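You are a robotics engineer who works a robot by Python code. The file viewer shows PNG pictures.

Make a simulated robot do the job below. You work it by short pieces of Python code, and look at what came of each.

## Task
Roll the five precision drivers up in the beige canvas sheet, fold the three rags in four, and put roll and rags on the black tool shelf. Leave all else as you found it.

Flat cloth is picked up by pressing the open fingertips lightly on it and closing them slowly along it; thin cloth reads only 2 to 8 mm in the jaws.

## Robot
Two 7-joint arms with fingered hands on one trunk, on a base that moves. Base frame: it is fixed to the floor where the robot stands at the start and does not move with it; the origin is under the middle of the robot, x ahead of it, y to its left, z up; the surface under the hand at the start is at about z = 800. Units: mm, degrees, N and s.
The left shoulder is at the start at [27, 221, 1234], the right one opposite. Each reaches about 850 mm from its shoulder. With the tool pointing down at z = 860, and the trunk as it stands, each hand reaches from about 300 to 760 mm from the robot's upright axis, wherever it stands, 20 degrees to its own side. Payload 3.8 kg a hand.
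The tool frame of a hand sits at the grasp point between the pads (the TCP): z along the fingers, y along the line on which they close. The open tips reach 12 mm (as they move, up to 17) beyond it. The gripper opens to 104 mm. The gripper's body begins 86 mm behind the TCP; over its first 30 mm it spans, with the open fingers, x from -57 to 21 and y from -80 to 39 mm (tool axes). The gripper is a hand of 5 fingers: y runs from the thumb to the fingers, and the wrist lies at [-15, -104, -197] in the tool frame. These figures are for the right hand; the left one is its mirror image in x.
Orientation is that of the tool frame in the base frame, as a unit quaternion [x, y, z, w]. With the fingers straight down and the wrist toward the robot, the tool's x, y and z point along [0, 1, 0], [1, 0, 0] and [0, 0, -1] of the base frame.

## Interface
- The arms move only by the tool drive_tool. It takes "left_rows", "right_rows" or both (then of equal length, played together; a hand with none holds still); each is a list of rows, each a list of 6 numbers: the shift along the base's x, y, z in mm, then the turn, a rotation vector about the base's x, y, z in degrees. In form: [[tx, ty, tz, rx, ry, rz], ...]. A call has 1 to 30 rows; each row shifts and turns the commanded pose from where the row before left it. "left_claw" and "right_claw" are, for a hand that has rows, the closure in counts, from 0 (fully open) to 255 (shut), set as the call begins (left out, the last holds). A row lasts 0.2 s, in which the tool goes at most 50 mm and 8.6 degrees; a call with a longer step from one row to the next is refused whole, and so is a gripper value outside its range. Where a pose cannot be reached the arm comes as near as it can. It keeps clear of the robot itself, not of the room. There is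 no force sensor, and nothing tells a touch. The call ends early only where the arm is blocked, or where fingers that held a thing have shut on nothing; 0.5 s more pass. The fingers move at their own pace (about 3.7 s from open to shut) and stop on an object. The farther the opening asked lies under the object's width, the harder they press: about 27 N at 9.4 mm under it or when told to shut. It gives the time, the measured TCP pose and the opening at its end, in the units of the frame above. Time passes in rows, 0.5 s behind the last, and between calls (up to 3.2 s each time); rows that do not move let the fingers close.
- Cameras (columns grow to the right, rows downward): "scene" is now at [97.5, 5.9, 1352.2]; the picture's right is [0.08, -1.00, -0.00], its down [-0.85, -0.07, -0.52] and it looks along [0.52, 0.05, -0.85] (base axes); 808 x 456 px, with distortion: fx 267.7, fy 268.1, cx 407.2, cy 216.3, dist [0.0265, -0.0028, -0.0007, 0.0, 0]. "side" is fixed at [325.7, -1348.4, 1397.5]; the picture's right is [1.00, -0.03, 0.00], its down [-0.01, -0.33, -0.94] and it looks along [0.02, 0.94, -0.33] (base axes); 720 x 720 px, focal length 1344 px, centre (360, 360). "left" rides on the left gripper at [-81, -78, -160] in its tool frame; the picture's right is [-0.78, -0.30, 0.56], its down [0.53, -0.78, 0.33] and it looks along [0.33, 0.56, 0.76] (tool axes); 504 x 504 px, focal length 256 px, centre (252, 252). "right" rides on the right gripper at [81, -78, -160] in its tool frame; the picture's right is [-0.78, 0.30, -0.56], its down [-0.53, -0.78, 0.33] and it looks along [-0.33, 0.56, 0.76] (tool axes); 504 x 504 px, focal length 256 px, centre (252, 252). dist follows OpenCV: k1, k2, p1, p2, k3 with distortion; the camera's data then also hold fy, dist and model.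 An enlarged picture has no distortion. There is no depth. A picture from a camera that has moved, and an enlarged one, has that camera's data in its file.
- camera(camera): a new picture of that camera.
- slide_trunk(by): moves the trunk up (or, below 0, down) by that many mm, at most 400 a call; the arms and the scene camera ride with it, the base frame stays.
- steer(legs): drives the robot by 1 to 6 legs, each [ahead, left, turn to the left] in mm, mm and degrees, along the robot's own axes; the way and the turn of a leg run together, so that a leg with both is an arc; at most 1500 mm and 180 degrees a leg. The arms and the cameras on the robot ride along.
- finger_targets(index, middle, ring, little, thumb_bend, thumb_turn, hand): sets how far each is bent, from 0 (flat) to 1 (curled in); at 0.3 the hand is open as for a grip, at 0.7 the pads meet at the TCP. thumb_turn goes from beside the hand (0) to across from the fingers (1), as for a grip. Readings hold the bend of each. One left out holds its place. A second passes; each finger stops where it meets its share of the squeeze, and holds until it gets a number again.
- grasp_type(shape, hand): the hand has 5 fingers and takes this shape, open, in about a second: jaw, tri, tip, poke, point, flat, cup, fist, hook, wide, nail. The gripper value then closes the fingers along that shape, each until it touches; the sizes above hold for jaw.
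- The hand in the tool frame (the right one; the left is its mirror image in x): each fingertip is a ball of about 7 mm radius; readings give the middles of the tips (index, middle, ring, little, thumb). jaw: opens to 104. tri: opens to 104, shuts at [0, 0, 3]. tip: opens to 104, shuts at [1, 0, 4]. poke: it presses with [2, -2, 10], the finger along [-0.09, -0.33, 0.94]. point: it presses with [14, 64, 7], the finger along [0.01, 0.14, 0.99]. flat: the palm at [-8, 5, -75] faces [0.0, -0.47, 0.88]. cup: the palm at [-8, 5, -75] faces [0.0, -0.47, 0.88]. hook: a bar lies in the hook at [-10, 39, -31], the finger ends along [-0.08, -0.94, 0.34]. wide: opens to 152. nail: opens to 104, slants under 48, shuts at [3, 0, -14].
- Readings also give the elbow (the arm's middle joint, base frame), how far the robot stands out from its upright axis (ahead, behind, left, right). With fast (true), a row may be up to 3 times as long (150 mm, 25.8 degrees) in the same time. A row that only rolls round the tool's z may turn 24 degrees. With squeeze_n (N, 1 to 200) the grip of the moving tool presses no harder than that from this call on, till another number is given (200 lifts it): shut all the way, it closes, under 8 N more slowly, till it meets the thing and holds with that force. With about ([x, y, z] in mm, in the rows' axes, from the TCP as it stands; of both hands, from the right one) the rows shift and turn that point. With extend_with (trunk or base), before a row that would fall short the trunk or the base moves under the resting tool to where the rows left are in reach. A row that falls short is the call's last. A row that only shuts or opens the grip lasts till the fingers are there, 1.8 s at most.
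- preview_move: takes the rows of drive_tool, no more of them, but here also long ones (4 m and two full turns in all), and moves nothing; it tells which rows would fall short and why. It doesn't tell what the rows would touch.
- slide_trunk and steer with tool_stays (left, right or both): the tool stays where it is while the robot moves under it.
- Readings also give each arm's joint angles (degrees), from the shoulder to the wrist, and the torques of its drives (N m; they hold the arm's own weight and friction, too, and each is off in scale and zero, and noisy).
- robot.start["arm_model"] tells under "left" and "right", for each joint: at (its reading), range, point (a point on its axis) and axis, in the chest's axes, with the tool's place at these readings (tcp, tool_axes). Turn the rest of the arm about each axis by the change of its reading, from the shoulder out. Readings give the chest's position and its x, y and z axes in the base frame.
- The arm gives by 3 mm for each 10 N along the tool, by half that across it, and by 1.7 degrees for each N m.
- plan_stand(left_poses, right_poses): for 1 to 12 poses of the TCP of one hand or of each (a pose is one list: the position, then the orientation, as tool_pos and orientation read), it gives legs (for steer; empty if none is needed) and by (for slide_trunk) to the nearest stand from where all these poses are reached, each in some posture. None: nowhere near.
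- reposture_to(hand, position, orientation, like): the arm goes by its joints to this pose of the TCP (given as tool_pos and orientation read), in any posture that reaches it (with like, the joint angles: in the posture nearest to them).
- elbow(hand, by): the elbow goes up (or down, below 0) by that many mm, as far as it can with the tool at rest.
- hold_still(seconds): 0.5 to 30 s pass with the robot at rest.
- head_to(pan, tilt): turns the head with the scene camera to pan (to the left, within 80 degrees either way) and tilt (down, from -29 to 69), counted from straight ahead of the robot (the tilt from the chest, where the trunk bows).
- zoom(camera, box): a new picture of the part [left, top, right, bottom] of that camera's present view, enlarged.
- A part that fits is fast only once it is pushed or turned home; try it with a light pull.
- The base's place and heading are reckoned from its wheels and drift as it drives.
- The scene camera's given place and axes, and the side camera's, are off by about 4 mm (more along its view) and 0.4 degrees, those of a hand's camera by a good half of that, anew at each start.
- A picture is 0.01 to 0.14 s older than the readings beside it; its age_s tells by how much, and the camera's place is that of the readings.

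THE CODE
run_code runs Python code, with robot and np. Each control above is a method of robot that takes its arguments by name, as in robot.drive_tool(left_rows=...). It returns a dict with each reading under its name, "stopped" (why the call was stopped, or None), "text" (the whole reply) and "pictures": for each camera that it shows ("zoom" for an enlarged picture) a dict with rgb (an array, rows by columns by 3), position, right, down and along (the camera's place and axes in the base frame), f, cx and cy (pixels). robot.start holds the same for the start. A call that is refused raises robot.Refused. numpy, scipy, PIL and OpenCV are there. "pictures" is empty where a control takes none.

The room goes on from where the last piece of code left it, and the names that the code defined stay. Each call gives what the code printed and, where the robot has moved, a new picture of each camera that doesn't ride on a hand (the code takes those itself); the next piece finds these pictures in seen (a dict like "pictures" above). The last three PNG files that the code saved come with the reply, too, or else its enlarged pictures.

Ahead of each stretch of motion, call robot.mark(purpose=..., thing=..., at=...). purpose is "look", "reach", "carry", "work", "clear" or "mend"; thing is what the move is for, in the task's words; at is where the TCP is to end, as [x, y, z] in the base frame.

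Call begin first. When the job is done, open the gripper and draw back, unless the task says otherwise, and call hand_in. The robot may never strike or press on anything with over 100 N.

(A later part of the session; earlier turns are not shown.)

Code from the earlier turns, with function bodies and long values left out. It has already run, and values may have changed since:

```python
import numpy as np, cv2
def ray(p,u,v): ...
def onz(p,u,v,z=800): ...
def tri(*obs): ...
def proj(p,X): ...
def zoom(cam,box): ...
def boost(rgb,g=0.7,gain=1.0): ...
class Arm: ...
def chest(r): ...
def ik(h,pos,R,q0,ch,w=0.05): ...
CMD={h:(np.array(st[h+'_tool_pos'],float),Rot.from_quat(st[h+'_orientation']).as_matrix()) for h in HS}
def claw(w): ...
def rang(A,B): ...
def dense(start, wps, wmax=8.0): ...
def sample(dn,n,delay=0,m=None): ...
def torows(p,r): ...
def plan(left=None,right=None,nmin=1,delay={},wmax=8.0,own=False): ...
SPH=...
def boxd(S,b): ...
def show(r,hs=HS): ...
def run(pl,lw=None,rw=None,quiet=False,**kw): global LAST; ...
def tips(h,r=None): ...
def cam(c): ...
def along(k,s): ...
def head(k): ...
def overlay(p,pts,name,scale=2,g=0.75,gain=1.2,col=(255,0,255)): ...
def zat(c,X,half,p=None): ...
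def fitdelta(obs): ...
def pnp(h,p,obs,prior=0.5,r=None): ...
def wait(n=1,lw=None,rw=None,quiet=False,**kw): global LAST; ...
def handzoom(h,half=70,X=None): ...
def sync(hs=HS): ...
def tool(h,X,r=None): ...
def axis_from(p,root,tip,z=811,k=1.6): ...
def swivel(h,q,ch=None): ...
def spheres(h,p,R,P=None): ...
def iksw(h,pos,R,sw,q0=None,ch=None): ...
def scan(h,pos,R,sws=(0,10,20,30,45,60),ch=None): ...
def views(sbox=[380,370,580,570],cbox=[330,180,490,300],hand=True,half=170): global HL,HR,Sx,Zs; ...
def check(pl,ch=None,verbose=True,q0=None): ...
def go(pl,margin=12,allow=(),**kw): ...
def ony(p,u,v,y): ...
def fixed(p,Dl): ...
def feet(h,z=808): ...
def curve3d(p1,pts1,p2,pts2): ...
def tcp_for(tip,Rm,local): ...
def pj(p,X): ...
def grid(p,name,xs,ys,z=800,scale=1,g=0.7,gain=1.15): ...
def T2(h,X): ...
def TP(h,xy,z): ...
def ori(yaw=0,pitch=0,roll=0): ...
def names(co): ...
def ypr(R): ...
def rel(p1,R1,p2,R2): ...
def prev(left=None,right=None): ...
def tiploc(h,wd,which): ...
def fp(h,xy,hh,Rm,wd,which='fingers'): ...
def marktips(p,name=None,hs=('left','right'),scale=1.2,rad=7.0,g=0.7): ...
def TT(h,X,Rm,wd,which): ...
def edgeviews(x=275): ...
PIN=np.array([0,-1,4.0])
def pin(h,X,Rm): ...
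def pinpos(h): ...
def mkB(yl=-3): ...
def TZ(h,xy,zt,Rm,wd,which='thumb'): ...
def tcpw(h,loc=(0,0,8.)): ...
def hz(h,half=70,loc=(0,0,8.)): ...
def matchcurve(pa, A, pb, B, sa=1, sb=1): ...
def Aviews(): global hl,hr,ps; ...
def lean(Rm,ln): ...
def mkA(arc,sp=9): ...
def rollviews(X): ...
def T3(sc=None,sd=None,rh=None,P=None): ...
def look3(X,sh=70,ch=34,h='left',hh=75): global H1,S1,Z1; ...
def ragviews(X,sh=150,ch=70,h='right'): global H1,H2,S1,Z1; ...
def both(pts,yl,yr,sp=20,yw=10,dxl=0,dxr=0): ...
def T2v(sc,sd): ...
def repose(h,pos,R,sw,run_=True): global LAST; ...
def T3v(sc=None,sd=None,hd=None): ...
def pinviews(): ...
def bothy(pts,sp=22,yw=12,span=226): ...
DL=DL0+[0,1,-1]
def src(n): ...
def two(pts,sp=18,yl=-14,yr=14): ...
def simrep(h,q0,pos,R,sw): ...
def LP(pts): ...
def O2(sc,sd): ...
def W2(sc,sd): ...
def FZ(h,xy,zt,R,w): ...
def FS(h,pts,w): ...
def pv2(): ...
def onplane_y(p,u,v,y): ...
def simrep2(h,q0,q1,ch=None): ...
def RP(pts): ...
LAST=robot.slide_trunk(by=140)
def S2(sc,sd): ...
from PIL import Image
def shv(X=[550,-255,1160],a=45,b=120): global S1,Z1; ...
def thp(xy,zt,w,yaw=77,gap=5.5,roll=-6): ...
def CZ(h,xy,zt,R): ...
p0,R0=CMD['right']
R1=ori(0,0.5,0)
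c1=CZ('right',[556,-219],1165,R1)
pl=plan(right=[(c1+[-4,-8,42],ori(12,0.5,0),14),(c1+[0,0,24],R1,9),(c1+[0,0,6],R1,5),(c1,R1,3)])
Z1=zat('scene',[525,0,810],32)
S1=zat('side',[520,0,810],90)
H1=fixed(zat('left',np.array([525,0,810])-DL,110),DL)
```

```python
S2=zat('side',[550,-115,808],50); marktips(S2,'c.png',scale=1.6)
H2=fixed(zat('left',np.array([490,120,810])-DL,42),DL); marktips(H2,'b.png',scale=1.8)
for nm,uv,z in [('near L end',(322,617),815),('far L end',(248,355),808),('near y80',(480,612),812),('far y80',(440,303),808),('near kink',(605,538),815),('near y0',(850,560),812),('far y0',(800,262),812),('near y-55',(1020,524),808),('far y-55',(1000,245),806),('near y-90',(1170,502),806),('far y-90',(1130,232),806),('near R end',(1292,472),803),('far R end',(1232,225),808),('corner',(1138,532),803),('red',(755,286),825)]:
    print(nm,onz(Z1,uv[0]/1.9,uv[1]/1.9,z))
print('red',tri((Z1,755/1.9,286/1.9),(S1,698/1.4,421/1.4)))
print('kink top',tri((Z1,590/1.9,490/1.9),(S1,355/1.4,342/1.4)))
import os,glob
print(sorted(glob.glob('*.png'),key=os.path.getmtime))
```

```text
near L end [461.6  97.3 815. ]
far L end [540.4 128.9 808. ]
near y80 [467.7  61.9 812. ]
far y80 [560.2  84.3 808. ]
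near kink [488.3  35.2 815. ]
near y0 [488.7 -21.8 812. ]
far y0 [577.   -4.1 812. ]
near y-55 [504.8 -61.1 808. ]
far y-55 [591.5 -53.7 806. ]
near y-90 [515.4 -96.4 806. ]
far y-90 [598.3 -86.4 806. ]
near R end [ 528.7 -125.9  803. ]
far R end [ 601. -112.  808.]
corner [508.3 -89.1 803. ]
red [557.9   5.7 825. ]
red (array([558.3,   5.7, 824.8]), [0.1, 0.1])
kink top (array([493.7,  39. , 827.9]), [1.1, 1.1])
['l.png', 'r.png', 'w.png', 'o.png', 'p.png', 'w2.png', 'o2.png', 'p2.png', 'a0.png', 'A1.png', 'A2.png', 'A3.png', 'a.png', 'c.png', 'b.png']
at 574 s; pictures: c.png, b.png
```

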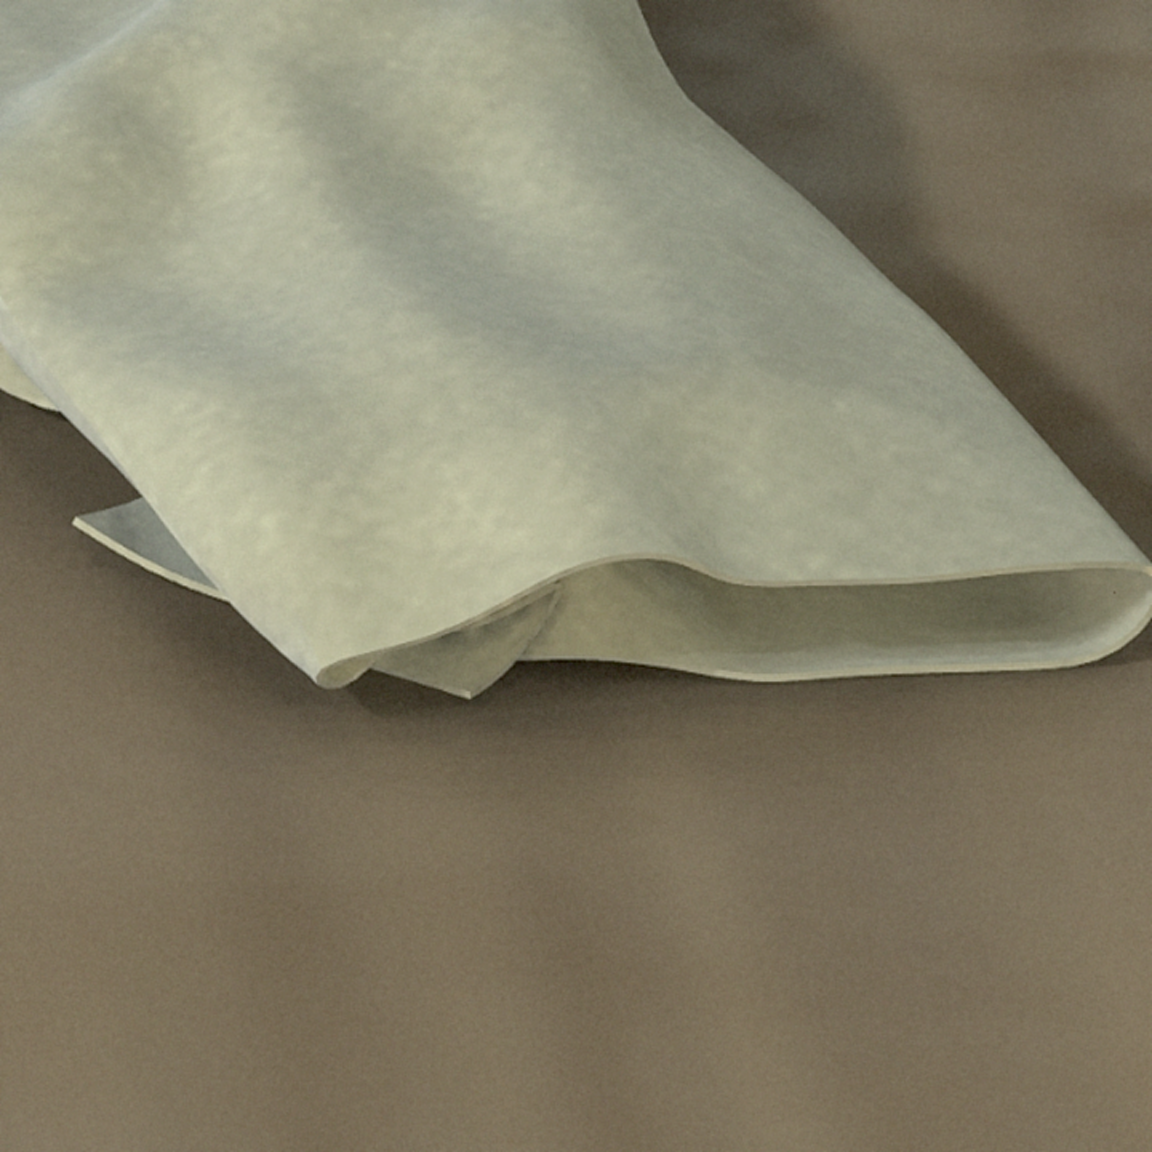

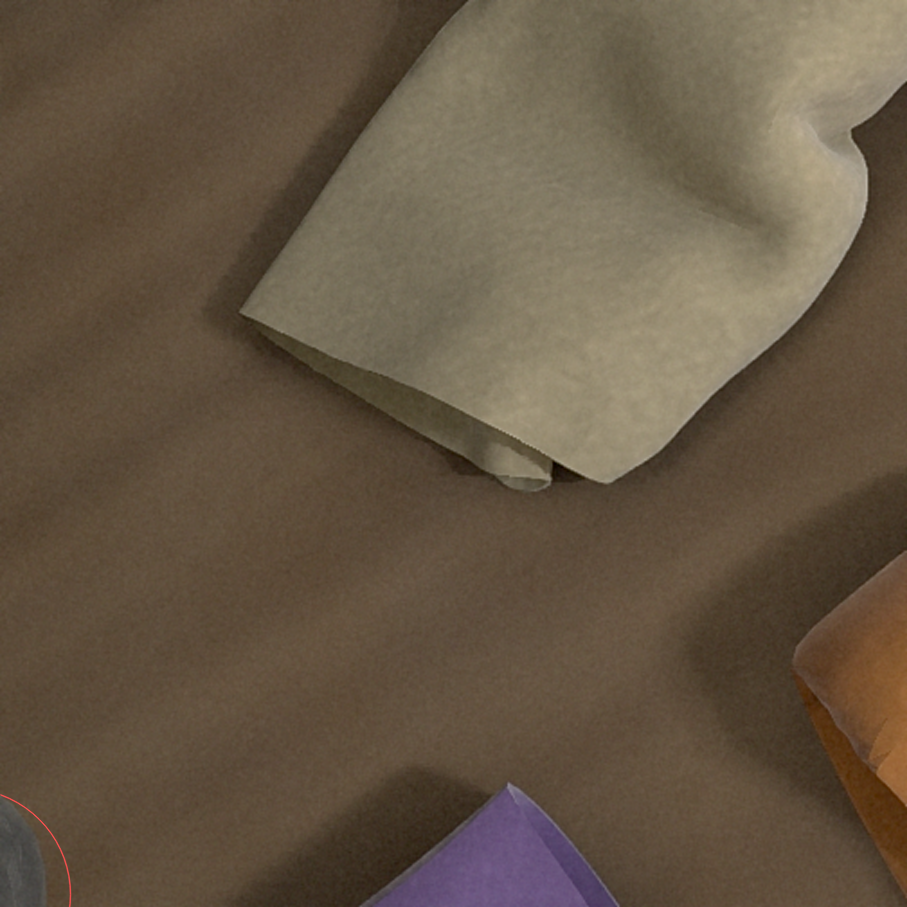

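```python
P0=robot.start['pictures']
print(P0.keys())
L=[(k,v['rgb'].shape,np.round(v['position']).tolist(),round(v['f'])) for k,v in list(globals().items()) if isinstance(v,dict) and 'rgb' in v]
for l in L: print(l)
im=Image.fromarray(P0['scene']['rgb']).crop((250,130,600,330)).resize((1400,800),Image.LANCZOS);im.save('a.png')
```

```text
dict_keys(['scene', 'right', 'left', 'side'])
('z2', (720, 720, 3), [326.0, -1348.0, 1398.0], 3721)
('Z1', (455, 808, 3), [1.0, -38.0, 1512.0], 1909)
('Z2', (455, 808, 3), [1.0, -38.0, 1512.0], 3401)
('Z3', (720, 720, 3), [326.0, -1348.0, 1398.0], 2103)
('Zw', (455, 808, 3), [26.0, -38.0, 1365.0], 1696)
('Zo', (455, 808, 3), [26.0, -37.0, 1364.0], 1700)
('Zp', (455, 808, 3), [26.0, -37.0, 1364.0], 1456)
('Sw', (720, 720, 3), [326.0, -1348.0, 1398.0], 4397)
('So', (720, 720, 3), [326.0, -1348.0, 1398.0], 4837)
('Sp', (720, 720, 3), [326.0, -1348.0, 1398.0], 6046)
('Zd', (455, 808, 3), [98.0, 6.0, 1352.0], 1607)
('Zg', (455, 808, 3), [98.0, 6.0, 1352.0], 1358)
('Sd', (720, 720, 3), [326.0, -1348.0, 1398.0], 2418)
('Lp', (504, 504, 3), [493.0, 254.0, 994.0], 256)
('Rp', (504, 504, 3), [343.0, -214.0, 996.0], 256)
('ZL', (504, 504, 3), [493.0, 254.0, 994.0], 716)
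('ZR', (504, 504, 3), [343.0, -214.0, 996.0], 716)
('Sx', (720, 720, 3), [326.0, -1348.0, 1398.0], 13435)
('Zs', (455, 808, 3), [1.0, -38.0, 1512.0], 514)
('HL', (504, 504, 3), [121.0, 134.0, 982.0], 256)
('HR', (504, 504, 3), [115.0, -13.0, 970.0], 256)
('sc', (456, 808, 3), [1.0, -38.0, 1512.0], 268)
('HRc', (504, 504, 3), [399.0, -74.0, 1018.0], 614)
('ps', (455, 808, 3), [26.0, -38.0, 1364.0], 1799)
('pl_', (504, 504, 3), [513.0, -43.0, 968.0], 921)
('pd', (720, 720, 3), [326.0, -1348.0, 1398.0], 8794)
('plf', (504, 504, 3), [511.0, -34.0, 964.0], 921)
('pr_', (504, 504, 3), [293.0, -247.0, 1030.0], 716)
('prf', (504, 504, 3), [291.0, -244.0, 1025.0], 716)
('pp', (455, 808, 3), [26.0, -38.0, 1364.0], 1804)
('hl', (504, 504, 3), [297.0, -71.0, 1018.0], 339)
('hr', (504, 504, 3), [196.0, -209.0, 1036.0], 430)
('S', (456, 808, 3), [26.0, -38.0, 1364.0], 268)
('S1', (720, 720, 3), [326.0, -1348.0, 1398.0], 5374)
('H1', (504, 504, 3), [236.0, 52.0, 1193.0], 586)
('H2', (504, 504, 3), [236.0, 52.0, 1193.0], 1535)
('Sa', (720, 720, 3), [326.0, -1348.0, 1398.0], 12092)
('Ha', (504, 504, 3), [151.0, -107.0, 927.0], 586)
('Za', (455, 808, 3), [26.0, -38.0, 1364.0], 1909)
('Hb', (504, 504, 3), [152.0, 49.0, 922.0], 586)
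('s', (456, 808, 3), [1.0, -38.0, 1512.0], 268)
('sd', (720, 720, 3), [326.0, -1348.0, 1398.0], 1344)
('Zx', (455, 808, 3), [26.0, -38.0, 1364.0], 1392)
('Hl', (504, 504, 3), [113.0, -149.0, 921.0], 1343)
('Sl', (720, 720, 3), [326.0, -1348.0, 1398.0], 13435)
('Hr', (504, 504, 3), [107.0, -315.0, 924.0], 1612)
('Hx', (504, 504, 3), [106.0, -320.0, 919.0], 1343)
('Ss', (720, 720, 3), [326.0, -1348.0, 1398.0], 2845)
('S2', (720, 720, 3), [326.0, -1348.0, 1398.0], 9674)
at 574 s; pictures: a.png
```

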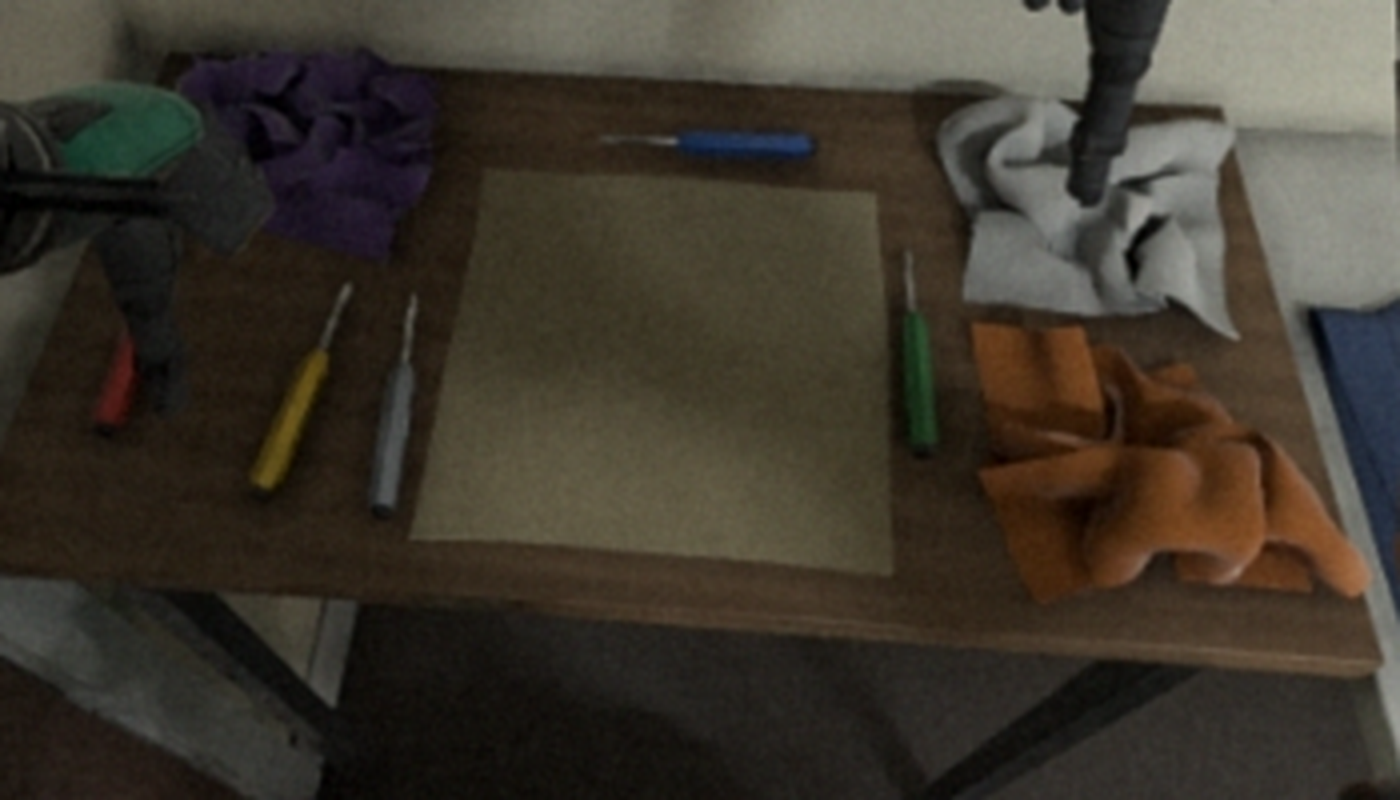

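```python
P=P0['scene']
for nm,uv in [('fl',(487,170)),('fr',(877,193)),('nr',(892,574)),('nl',(412,538)),('blue a',(600,140)),('blue b',(815,147))]:
    print(nm,onz(P,250+uv[0]/4,130+uv[1]/4,799 if len(nm)==2 else 806))
from PIL import ImageDraw
names=['Z3','Sw','So','Sp','Sd','Sx','pd','Sa','Sl','Ss','Zo','Zx','Za','ps','pp','pl_','plf','pr_','HRc','hl']
W=Image.new('RGB',(5*380,4*380))
for i,n in enumerate(names):
    im=Image.fromarray(globals()[n]['rgb']);im.thumbnail((380,380));d=ImageDraw.Draw(im);d.text((5,5),n,fill=(255,0,0));W.paste(im,((i%5)*380,(i//5)*380))
W.save('a.png')
```

```text
fl [567.8 142.4 799. ]
fr [ 567.6 -118.5  799. ]
nr [ 304.9 -115.9  799. ]
nl [304.8 144.  799. ]
blue a [594.   68.1 806. ]
blue b [598.6 -77.  806. ]
at 574 s; pictures: a.png
```

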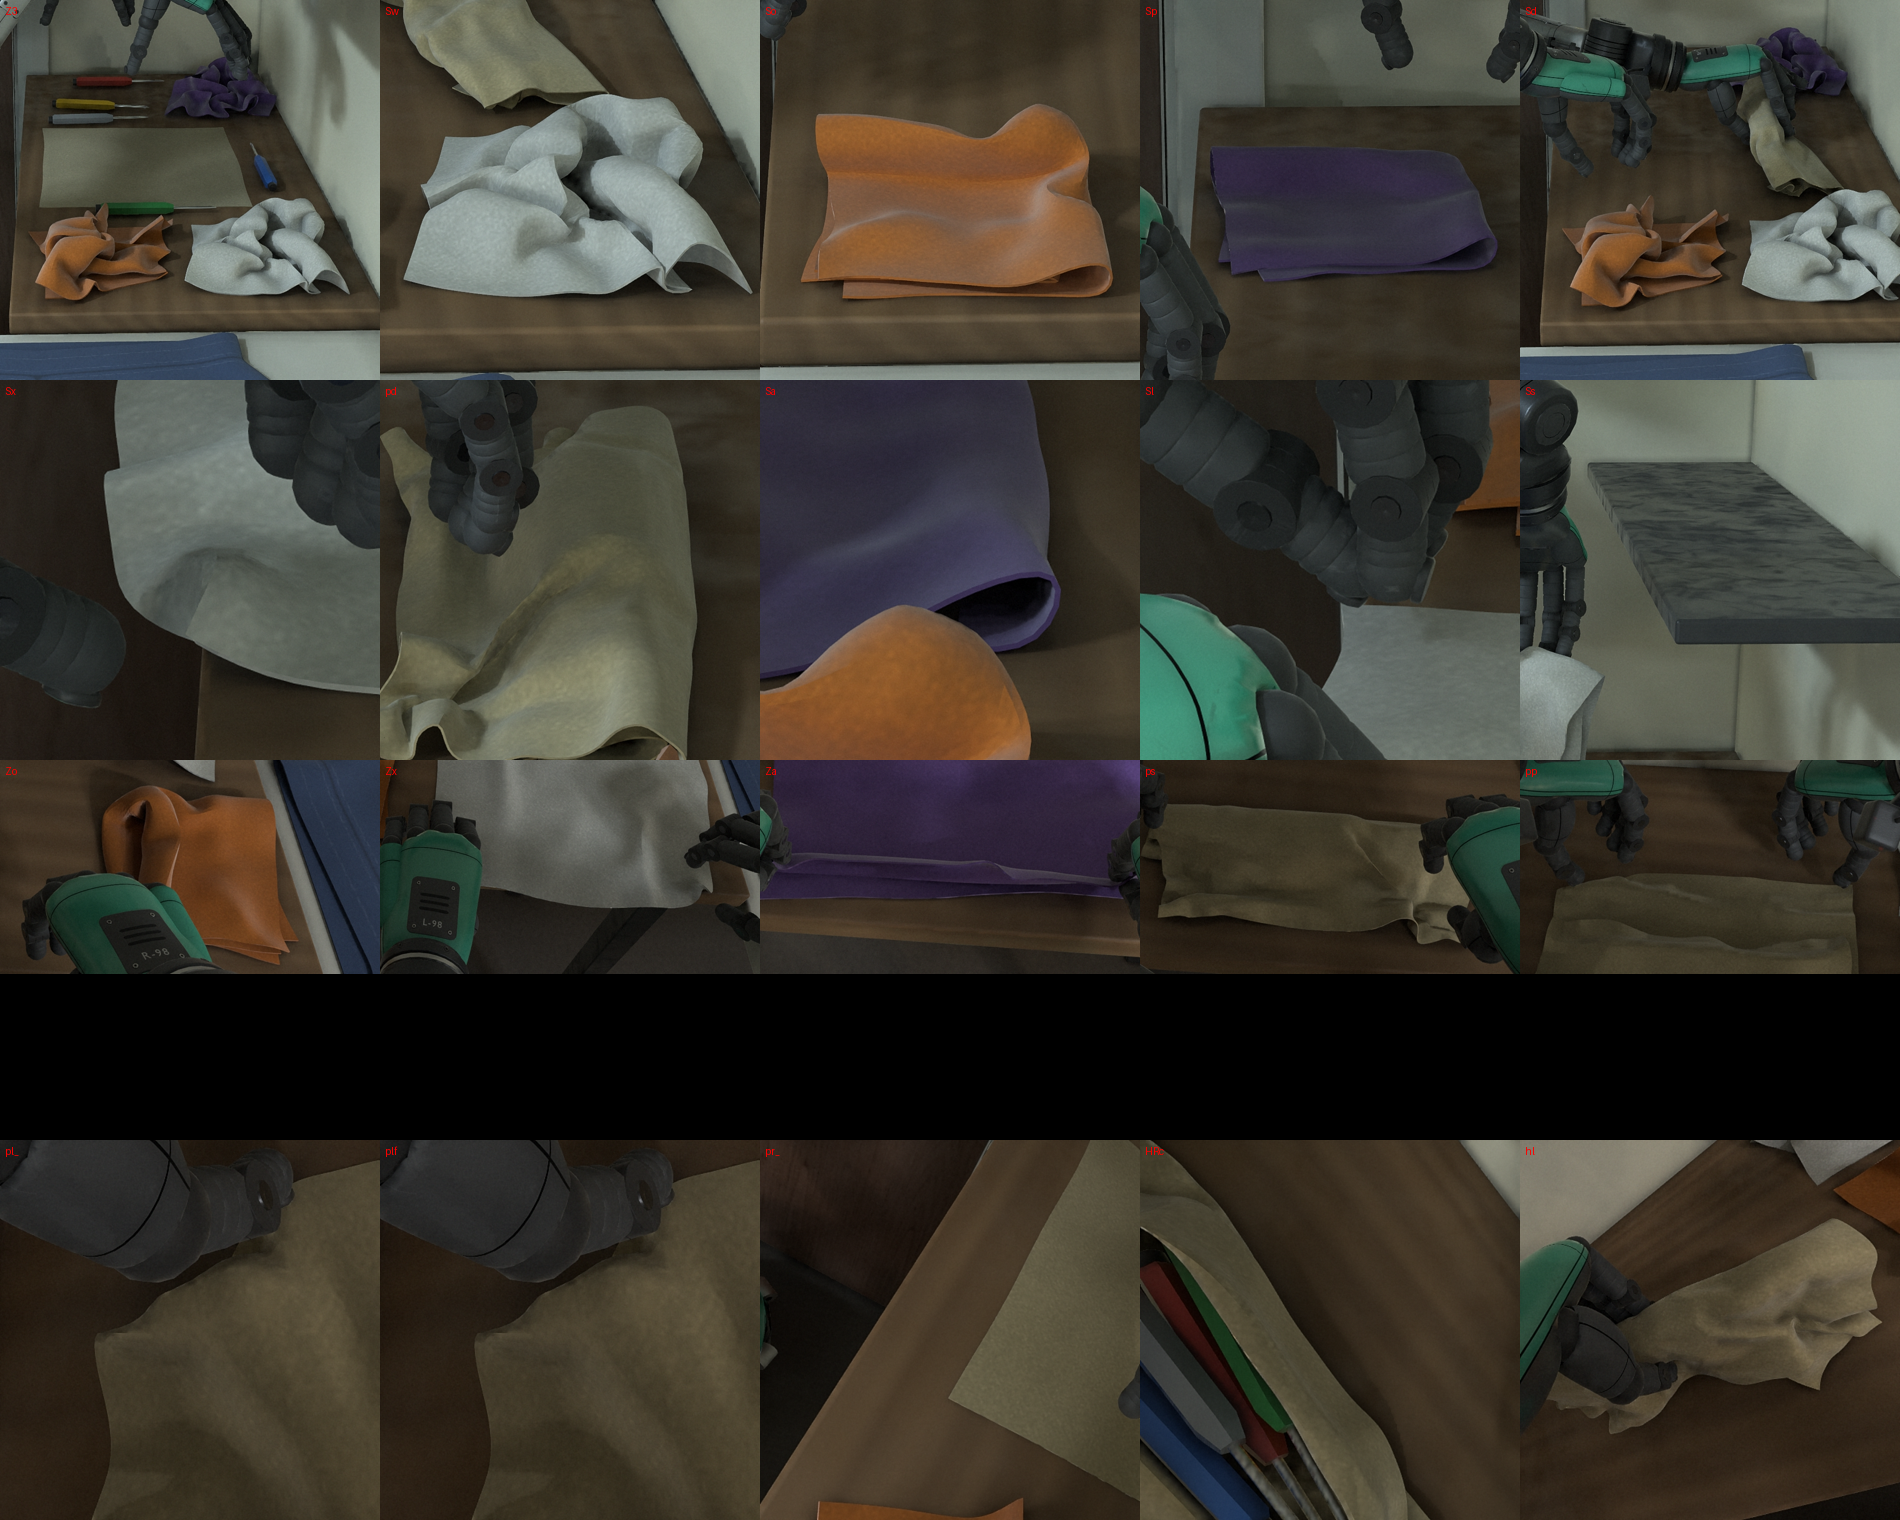

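```python
import linecache,re
ks=[k for k in linecache.cache if not k.startswith('/')]
print(len(ks),ks[:5],ks[-3:])
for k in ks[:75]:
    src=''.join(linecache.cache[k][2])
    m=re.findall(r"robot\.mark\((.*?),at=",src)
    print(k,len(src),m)
```

```text
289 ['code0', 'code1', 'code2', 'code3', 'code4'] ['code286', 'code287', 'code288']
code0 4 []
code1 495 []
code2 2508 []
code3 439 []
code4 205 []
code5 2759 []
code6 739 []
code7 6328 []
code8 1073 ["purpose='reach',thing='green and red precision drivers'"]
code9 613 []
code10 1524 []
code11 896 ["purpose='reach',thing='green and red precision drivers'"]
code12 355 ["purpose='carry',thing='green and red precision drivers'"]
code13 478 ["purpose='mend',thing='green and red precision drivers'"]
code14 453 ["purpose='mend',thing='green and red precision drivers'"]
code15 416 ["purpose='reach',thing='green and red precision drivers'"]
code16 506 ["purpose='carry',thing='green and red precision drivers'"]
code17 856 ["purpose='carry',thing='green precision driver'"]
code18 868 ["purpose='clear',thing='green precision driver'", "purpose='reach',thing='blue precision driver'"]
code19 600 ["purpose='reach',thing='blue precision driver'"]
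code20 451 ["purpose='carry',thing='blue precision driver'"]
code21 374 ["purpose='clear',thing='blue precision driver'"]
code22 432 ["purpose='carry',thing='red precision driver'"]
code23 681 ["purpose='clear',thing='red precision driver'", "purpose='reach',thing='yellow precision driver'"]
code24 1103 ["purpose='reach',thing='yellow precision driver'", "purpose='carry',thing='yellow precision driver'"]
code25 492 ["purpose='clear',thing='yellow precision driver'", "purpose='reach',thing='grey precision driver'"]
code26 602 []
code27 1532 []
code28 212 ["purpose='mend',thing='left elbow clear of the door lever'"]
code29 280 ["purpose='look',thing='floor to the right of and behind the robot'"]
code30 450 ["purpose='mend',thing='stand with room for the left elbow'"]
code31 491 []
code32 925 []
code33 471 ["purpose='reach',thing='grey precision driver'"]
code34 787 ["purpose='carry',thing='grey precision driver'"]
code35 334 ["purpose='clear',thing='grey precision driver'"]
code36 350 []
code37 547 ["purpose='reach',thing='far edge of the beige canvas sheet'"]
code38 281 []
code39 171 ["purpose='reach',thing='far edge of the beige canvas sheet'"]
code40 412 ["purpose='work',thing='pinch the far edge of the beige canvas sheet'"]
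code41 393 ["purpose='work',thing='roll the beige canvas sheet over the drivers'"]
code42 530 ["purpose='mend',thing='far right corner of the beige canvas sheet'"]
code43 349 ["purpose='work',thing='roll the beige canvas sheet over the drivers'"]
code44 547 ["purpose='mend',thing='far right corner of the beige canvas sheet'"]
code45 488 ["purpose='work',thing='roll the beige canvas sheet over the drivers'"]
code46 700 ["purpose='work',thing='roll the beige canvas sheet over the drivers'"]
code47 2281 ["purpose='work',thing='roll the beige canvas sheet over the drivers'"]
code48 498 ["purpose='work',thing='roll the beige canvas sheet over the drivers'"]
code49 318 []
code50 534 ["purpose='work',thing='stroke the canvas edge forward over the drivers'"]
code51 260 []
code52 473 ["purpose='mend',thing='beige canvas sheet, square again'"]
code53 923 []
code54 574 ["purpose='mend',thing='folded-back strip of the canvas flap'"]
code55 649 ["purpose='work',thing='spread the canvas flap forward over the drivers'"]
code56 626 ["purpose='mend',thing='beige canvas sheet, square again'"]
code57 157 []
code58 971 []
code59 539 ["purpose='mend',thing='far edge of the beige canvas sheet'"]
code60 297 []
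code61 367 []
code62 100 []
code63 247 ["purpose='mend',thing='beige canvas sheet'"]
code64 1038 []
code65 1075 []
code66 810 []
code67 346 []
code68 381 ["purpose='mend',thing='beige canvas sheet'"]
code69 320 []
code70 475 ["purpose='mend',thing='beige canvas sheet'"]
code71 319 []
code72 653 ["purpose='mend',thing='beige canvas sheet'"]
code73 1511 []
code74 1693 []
at 574 s; pictures: none, as the robot has not moved
```

```python
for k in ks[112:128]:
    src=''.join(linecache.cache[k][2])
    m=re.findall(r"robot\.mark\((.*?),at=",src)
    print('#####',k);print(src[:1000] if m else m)
W=Image.new('RGB',(1500,1000))
for i,n in enumerate(['Sw','hl','Sd','HRc','hr','ps']):
    im=Image.fromarray(globals()[n]['rgb']);im.thumbnail((500,500));W.paste(im,((i%3)*500,(i//3)*500))
W.save('a.png')
```

```text
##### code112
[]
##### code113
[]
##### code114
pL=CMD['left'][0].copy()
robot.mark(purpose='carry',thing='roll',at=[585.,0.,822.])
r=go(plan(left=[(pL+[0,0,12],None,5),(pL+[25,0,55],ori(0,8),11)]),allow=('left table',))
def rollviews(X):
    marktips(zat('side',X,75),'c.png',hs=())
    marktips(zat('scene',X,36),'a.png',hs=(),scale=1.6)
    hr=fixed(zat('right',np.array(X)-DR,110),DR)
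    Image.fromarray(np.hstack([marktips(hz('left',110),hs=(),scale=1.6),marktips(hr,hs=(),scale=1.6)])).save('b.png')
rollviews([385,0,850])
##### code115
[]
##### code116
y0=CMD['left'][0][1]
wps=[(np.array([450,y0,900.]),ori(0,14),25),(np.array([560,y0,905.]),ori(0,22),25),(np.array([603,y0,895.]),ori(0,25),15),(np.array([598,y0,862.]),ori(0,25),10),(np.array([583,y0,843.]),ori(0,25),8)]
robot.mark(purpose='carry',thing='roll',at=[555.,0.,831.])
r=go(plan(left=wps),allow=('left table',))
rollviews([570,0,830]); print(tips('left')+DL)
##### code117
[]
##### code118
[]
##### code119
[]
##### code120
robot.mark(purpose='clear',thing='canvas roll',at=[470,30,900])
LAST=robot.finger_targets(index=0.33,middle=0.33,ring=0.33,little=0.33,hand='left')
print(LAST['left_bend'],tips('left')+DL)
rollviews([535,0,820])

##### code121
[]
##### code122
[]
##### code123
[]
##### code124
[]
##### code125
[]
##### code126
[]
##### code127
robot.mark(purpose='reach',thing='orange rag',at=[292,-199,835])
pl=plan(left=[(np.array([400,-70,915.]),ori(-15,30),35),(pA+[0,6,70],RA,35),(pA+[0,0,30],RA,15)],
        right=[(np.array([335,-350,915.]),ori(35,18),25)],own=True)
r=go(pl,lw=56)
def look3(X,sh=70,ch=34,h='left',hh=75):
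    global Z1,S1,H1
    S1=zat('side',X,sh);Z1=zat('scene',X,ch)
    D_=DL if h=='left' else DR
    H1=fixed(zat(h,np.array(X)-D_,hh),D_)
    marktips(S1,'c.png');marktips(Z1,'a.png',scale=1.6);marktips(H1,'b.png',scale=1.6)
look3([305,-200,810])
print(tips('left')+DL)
at 574 s; pictures: a.png
```

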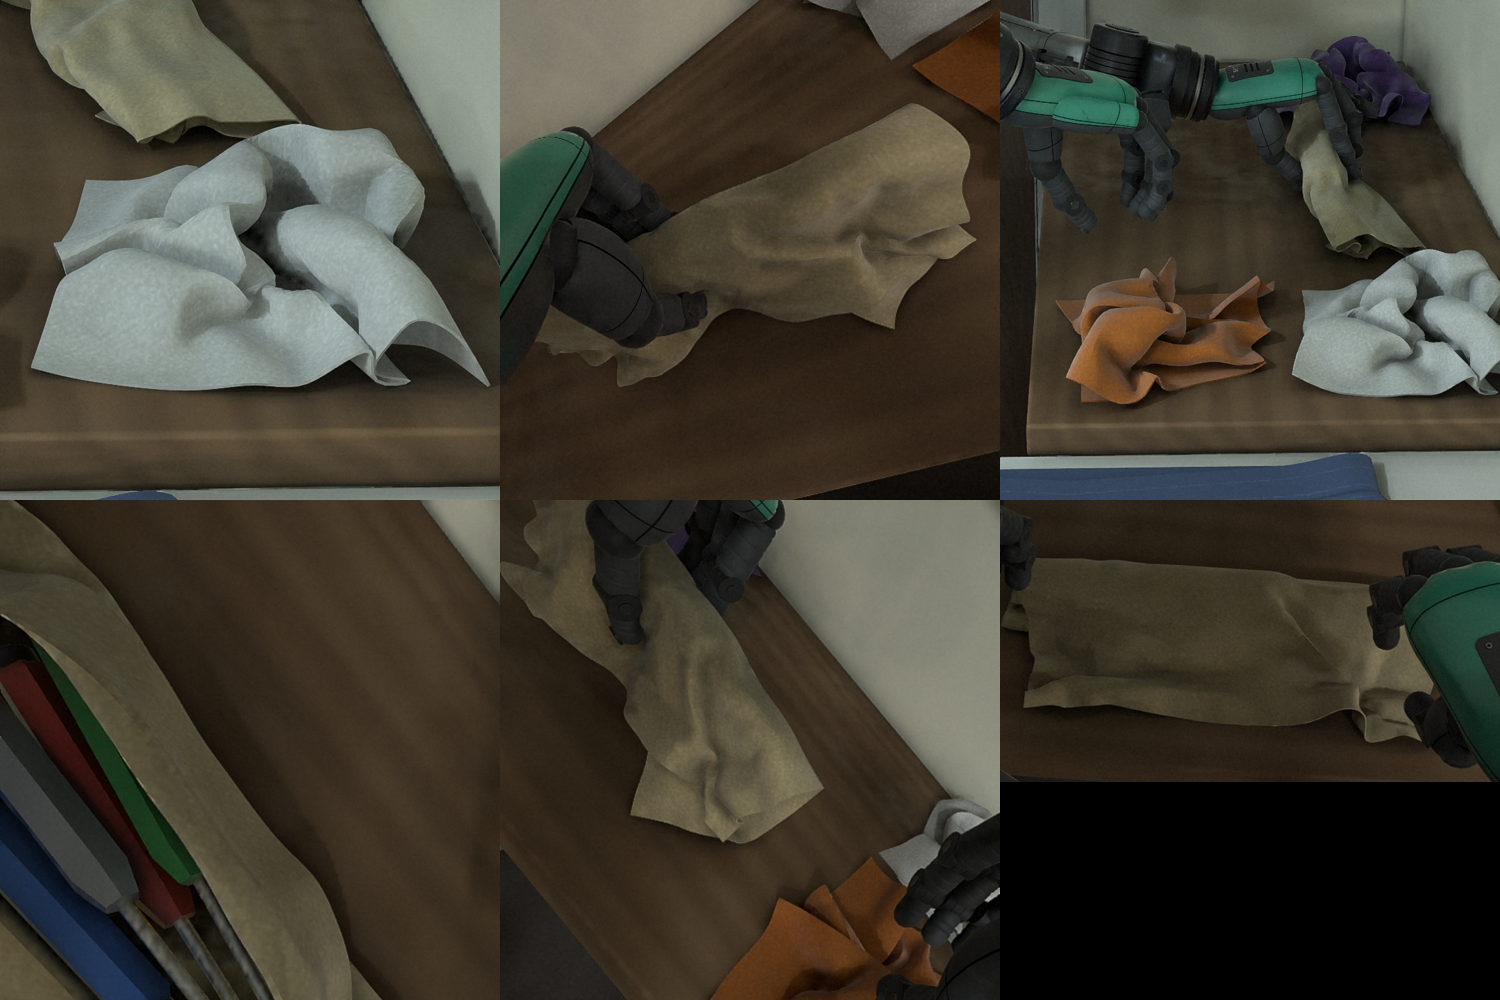

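```python
Z1=zat('scene',[350,198,805],26); Z2=zat('scene',[355,30,805],26)
marktips(Z1,'a.png',scale=1.7,hs=());marktips(Z2,'b.png',scale=1.7,hs=())
S1=zat('side',[355,110,805],75);marktips(S1,'c.png',scale=1.4,hs=())
```

```text
at 574 s; pictures: a.png, b.png, c.png
```

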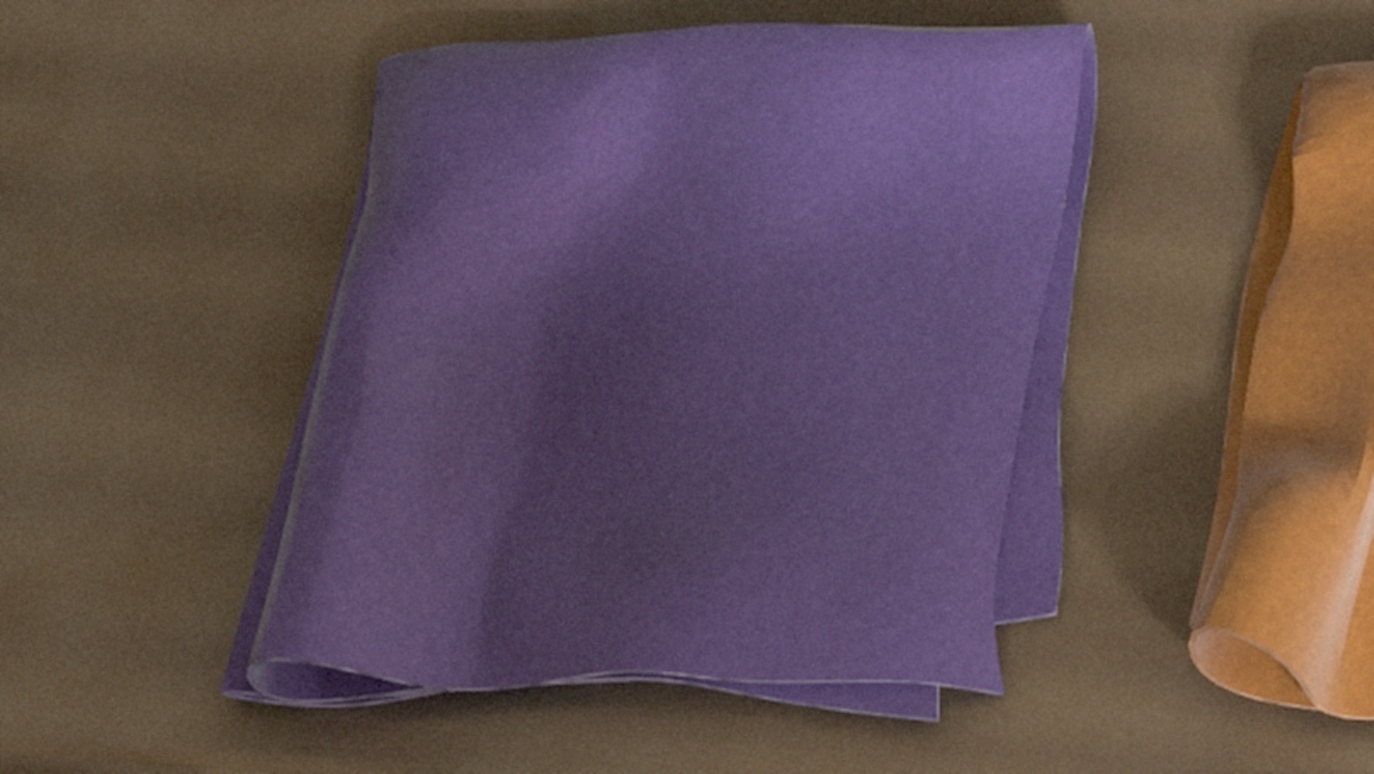

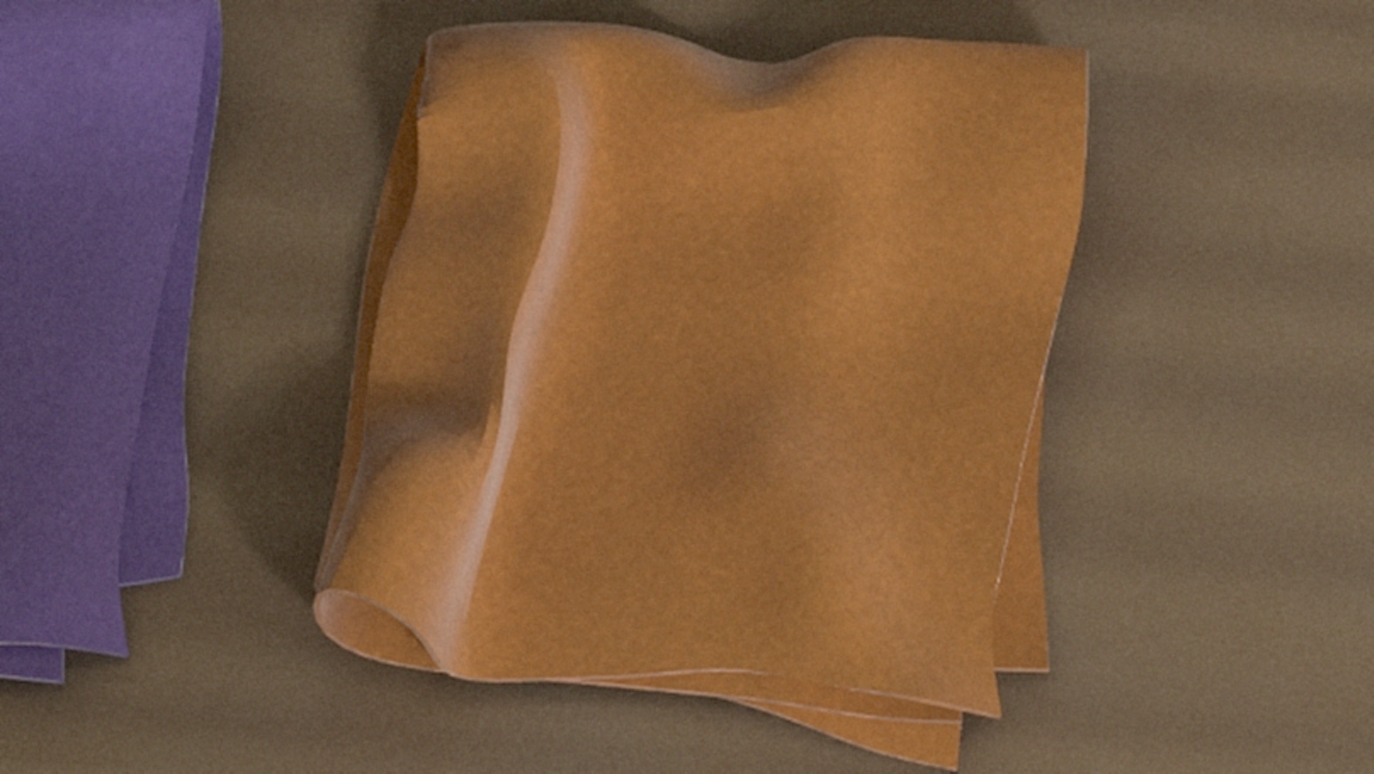

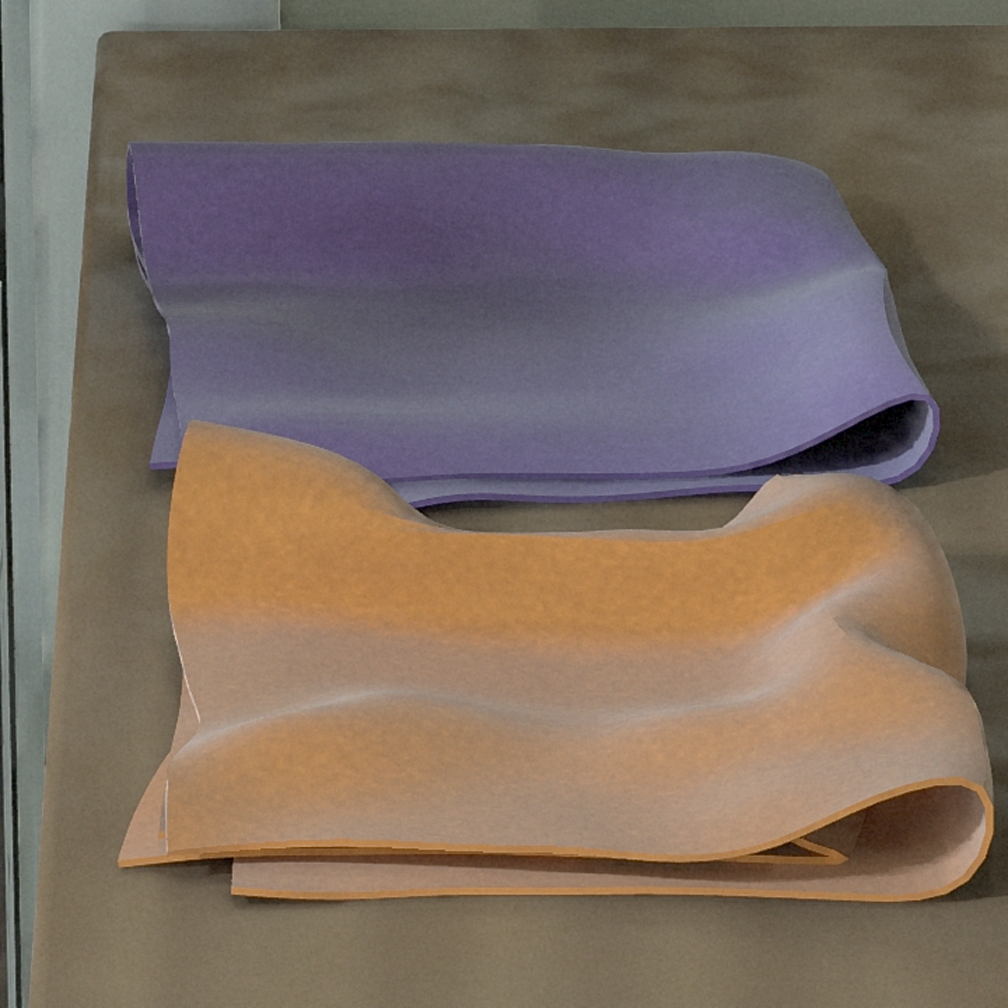

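```python
for nm,uv,z in [('nl',(225,692),801),('mid',(630,680),805),('nr',(1000,692),806),('nr2',(938,720),803),('nr3',(1057,613),800),('fr',(1092,25),808),('fl',(378,62),812)]:
    print('purple',nm,onz(Z1,uv[0]/1.7,uv[1]/1.7,z))
for nm,uv,z in [('nl',(316,612),818),('mid',(600,682),805),('mid2',(720,672),806),('nr',(1000,716),806),('nr2',(957,769),803),('nr3',(1048,670),800),('fr',(1088,50),810),('fl',(428,38),820)]:
    print('orange',nm,onz(Z2,uv[0]/1.7,uv[1]/1.7,z))
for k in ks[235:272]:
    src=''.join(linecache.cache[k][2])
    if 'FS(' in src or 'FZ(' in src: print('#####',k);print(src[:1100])
```

```text
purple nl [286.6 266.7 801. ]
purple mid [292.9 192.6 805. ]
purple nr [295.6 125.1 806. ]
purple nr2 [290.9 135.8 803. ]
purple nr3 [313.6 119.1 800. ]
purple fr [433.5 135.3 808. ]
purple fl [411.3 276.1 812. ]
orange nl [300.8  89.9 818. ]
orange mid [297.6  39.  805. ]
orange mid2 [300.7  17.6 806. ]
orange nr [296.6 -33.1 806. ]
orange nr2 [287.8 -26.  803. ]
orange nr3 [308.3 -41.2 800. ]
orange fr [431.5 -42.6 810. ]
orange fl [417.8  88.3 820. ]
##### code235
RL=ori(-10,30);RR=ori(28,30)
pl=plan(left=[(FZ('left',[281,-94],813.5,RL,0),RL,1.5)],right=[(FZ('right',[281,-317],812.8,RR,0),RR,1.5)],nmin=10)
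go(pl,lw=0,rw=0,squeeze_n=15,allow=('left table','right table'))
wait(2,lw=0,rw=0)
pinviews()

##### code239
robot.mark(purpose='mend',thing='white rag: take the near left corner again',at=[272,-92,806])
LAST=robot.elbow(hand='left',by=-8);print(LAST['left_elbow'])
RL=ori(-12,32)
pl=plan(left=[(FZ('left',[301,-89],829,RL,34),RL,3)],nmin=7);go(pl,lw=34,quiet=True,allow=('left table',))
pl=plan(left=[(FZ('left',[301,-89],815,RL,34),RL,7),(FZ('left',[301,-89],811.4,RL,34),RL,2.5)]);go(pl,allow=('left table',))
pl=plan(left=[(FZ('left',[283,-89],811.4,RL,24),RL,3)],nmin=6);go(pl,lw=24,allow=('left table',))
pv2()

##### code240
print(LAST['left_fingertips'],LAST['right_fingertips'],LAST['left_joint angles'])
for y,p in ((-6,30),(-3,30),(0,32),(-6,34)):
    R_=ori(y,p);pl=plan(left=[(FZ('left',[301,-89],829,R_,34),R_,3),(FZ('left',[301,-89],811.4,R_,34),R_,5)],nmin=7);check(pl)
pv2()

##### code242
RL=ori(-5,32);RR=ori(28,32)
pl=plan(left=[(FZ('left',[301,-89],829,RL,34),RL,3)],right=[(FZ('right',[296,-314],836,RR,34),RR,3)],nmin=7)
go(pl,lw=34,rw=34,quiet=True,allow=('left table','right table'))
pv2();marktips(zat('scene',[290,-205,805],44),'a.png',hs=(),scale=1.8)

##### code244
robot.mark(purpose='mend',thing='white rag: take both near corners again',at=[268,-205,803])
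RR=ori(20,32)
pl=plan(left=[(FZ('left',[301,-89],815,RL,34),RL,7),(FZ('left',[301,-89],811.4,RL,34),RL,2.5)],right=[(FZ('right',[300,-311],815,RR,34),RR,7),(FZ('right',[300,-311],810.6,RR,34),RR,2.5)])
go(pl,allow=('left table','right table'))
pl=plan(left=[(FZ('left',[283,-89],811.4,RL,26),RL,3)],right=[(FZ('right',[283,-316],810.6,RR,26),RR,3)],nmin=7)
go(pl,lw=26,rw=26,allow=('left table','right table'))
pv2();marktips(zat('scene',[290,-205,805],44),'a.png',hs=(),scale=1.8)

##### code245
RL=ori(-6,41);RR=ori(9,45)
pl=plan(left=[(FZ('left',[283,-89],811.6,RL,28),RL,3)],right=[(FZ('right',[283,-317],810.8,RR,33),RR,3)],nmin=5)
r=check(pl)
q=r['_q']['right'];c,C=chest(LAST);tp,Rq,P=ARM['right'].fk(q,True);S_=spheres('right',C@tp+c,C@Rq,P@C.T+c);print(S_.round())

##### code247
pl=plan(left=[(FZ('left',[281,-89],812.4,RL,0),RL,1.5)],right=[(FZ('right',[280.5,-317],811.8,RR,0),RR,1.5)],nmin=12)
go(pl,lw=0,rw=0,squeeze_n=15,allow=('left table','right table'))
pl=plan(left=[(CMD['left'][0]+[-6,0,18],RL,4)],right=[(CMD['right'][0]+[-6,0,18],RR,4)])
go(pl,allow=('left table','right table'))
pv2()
at 574 s; pictures: none, as the robot has not moved
```

```python
p0,R0=CMD['right']
Rw=[(p0+[0,0,14],R0,6),(p0+[-25,-4,50],ori(3,5),16),(np.array([420,-240,1215.]),ori(8,22),34),(np.array([365,-255,1110.]),ori(12,30),38),(np.array([345,-260,980.]),ori(14,25),34)]
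YP=10
Lw=FS('left',[((326,190),880,YP,8,30),((324,200),835,YP,6,16),((324,200),820,YP,6,7)],36)
pl=plan(left=Lw,right=Rw,own=True);res=check(pl)
rest=FS('left',[((324,200),813,YP,6,3),((305,200),813,YP,18,4),((283,200),813,YP,43,4)],36)+[(pin('left',X,ori(y,p)),ori(y,p),s) for X,y,p,s in [((278,200,830),YP,45,6),((330,205,950),YP,52,25),((375,250,1200),8,58,40),((450,295,1310),6,60,35),((590,309,1305),5,58,25),((600,309,1270),5,58,12),((560,309,1195),5,58,12),((530,309,1168),5,55,8)]]
pl2=plan(left=Lw+rest);res=check(pl2)
print(swivel('left',np.array(LAST['left_joint angles'])))
```

```text
left end q [-19.6   7.1  -5.4 100.  -13.1 -39.3  26.4] elbow [-140.4  210.5 1094. ]
right end q [ -8.9  60.  -30.1 119.6 -14.3 -29.2  67.6] elbow [ -71.  -510.4 1216.3]
rows 17 {'right shelf': (37, 0, 1)} {'q2': (np.float64(7.1), 17)}
left end q [  6.5  25.8   2.  103.4  -1.9 -19.6  27.1] elbow [ -11.5  305.2 1119.7]
rows 70 {'left limit': (2, 35), 'left leftwall': (-12, 16, 49), 'left lever': (43, 16, 64), 'left shelf': (12, 13, 70)} {'q2': (np.float64(-20.5), 33)}
(np.float64(12.5), 323, array([ -67.1,  234.6, 1089.3]))
at 574 s; pictures: none, as the robot has not moved
```

```python
def trace(pl,h='left',step=4,q0=None,ch=None):
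    ch=ch or chest(LAST);q=np.array(LAST[h+'_joint angles']) if q0 is None else q0
    for i in range(len(pl[h][0])):
        q,e,er,P=ik(h,pl[h][0][i],pl[h][1][i].as_matrix(),q,ch)
        if i%step==0 or i==len(pl[h][0])-1: print(i,pl[h][0][i].round(),'E',P[3].round(),'q',q.round(),'sw',round(swivel(h,q,ch)[0]))
    return q
trace(pl2)
```

```text
0 [ 350.  110. 1053.] E [ -67.  235. 1089.] q [ -5.  13. -12. 129.   3. -74.  12.] sw 12
4 [316. 148. 963.] E [-136.  231. 1096.] q [-19.  11.  -9. 124.  -5. -59.  19.] sw 11
8 [301. 178. 865.] E [-151.  211. 1097.] q [-22.   7.  -6. 109. -13. -45.  26.] sw 8
12 [300. 183. 822.] E [-141.  211. 1094.] q [-20.   7.  -5. 100. -13. -39.  26.] sw 9
16 [296. 183. 812.] E [-153.  198. 1096.] q [-22.   4.  -4.  98. -19. -31.  29.] sw 5
20 [281. 183. 808.] E [-179.  159. 1105.] q [-28.  -4.   2.  96. -30. -14.  31.] sw -6
24 [267. 184. 800.] E [-172.   91. 1115.] q [-27. -19.  17.  86. -34.  19.  21.] sw -30
28 [269. 187. 814.] E [-164.   86. 1114.] q [-25. -20.  21.  81. -31.  32.  16.] sw -34
32 [277. 189. 837.] E [-171.   85. 1118.] q [-27. -20.  19.  86. -32.  29.  18.] sw -32
36 [317. 193. 924.] E [-181.   85. 1121.] q [-29. -20.  14. 101. -34.  21.  21.] sw -26
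40 [ 347.  206. 1056.] E [-197.  131. 1116.] q [-32. -10.   6. 123. -32.   2.  27.] sw -9
44 [ 374.  240. 1208.] E [-155.  245. 1104.] q [-23.  13.   7. 139. -17. -25.  30.] sw 18
48 [ 442.  283. 1317.] E [ -41.  338. 1133.] q [  0.  32.  11. 132.   3. -39.  30.] sw 32
52 [ 541.  296. 1316.] E [  41.  337. 1157.] q [ 20.  33.  -0. 109.   5. -34.  28.] sw 31
56 [ 597.  299. 1291.] E [  77.  321. 1168.] q [ 28.  30.  -6.  94.   4. -27.  26.] sw 29
60 [ 589.  299. 1245.] E [  57.  310. 1148.] q [ 23.  27.  -3.  94.   0. -22.  26.] sw 28
64 [ 561.  299. 1206.] E [  23.  302. 1128.] q [ 14.  25.   0.  98.  -2. -18.  27.] sw 26
68 [ 538.  299. 1183.] E [  -2.  304. 1121.] q [  9.  26.   1. 102.  -2. -19.  27.] sw 27
70 [ 529.  299. 1176.] E [ -11.  305. 1120.] q [  6.  26.   2. 103.  -2. -20.  27.] sw 28
at 574 s; pictures: none, as the robot has not moved
```

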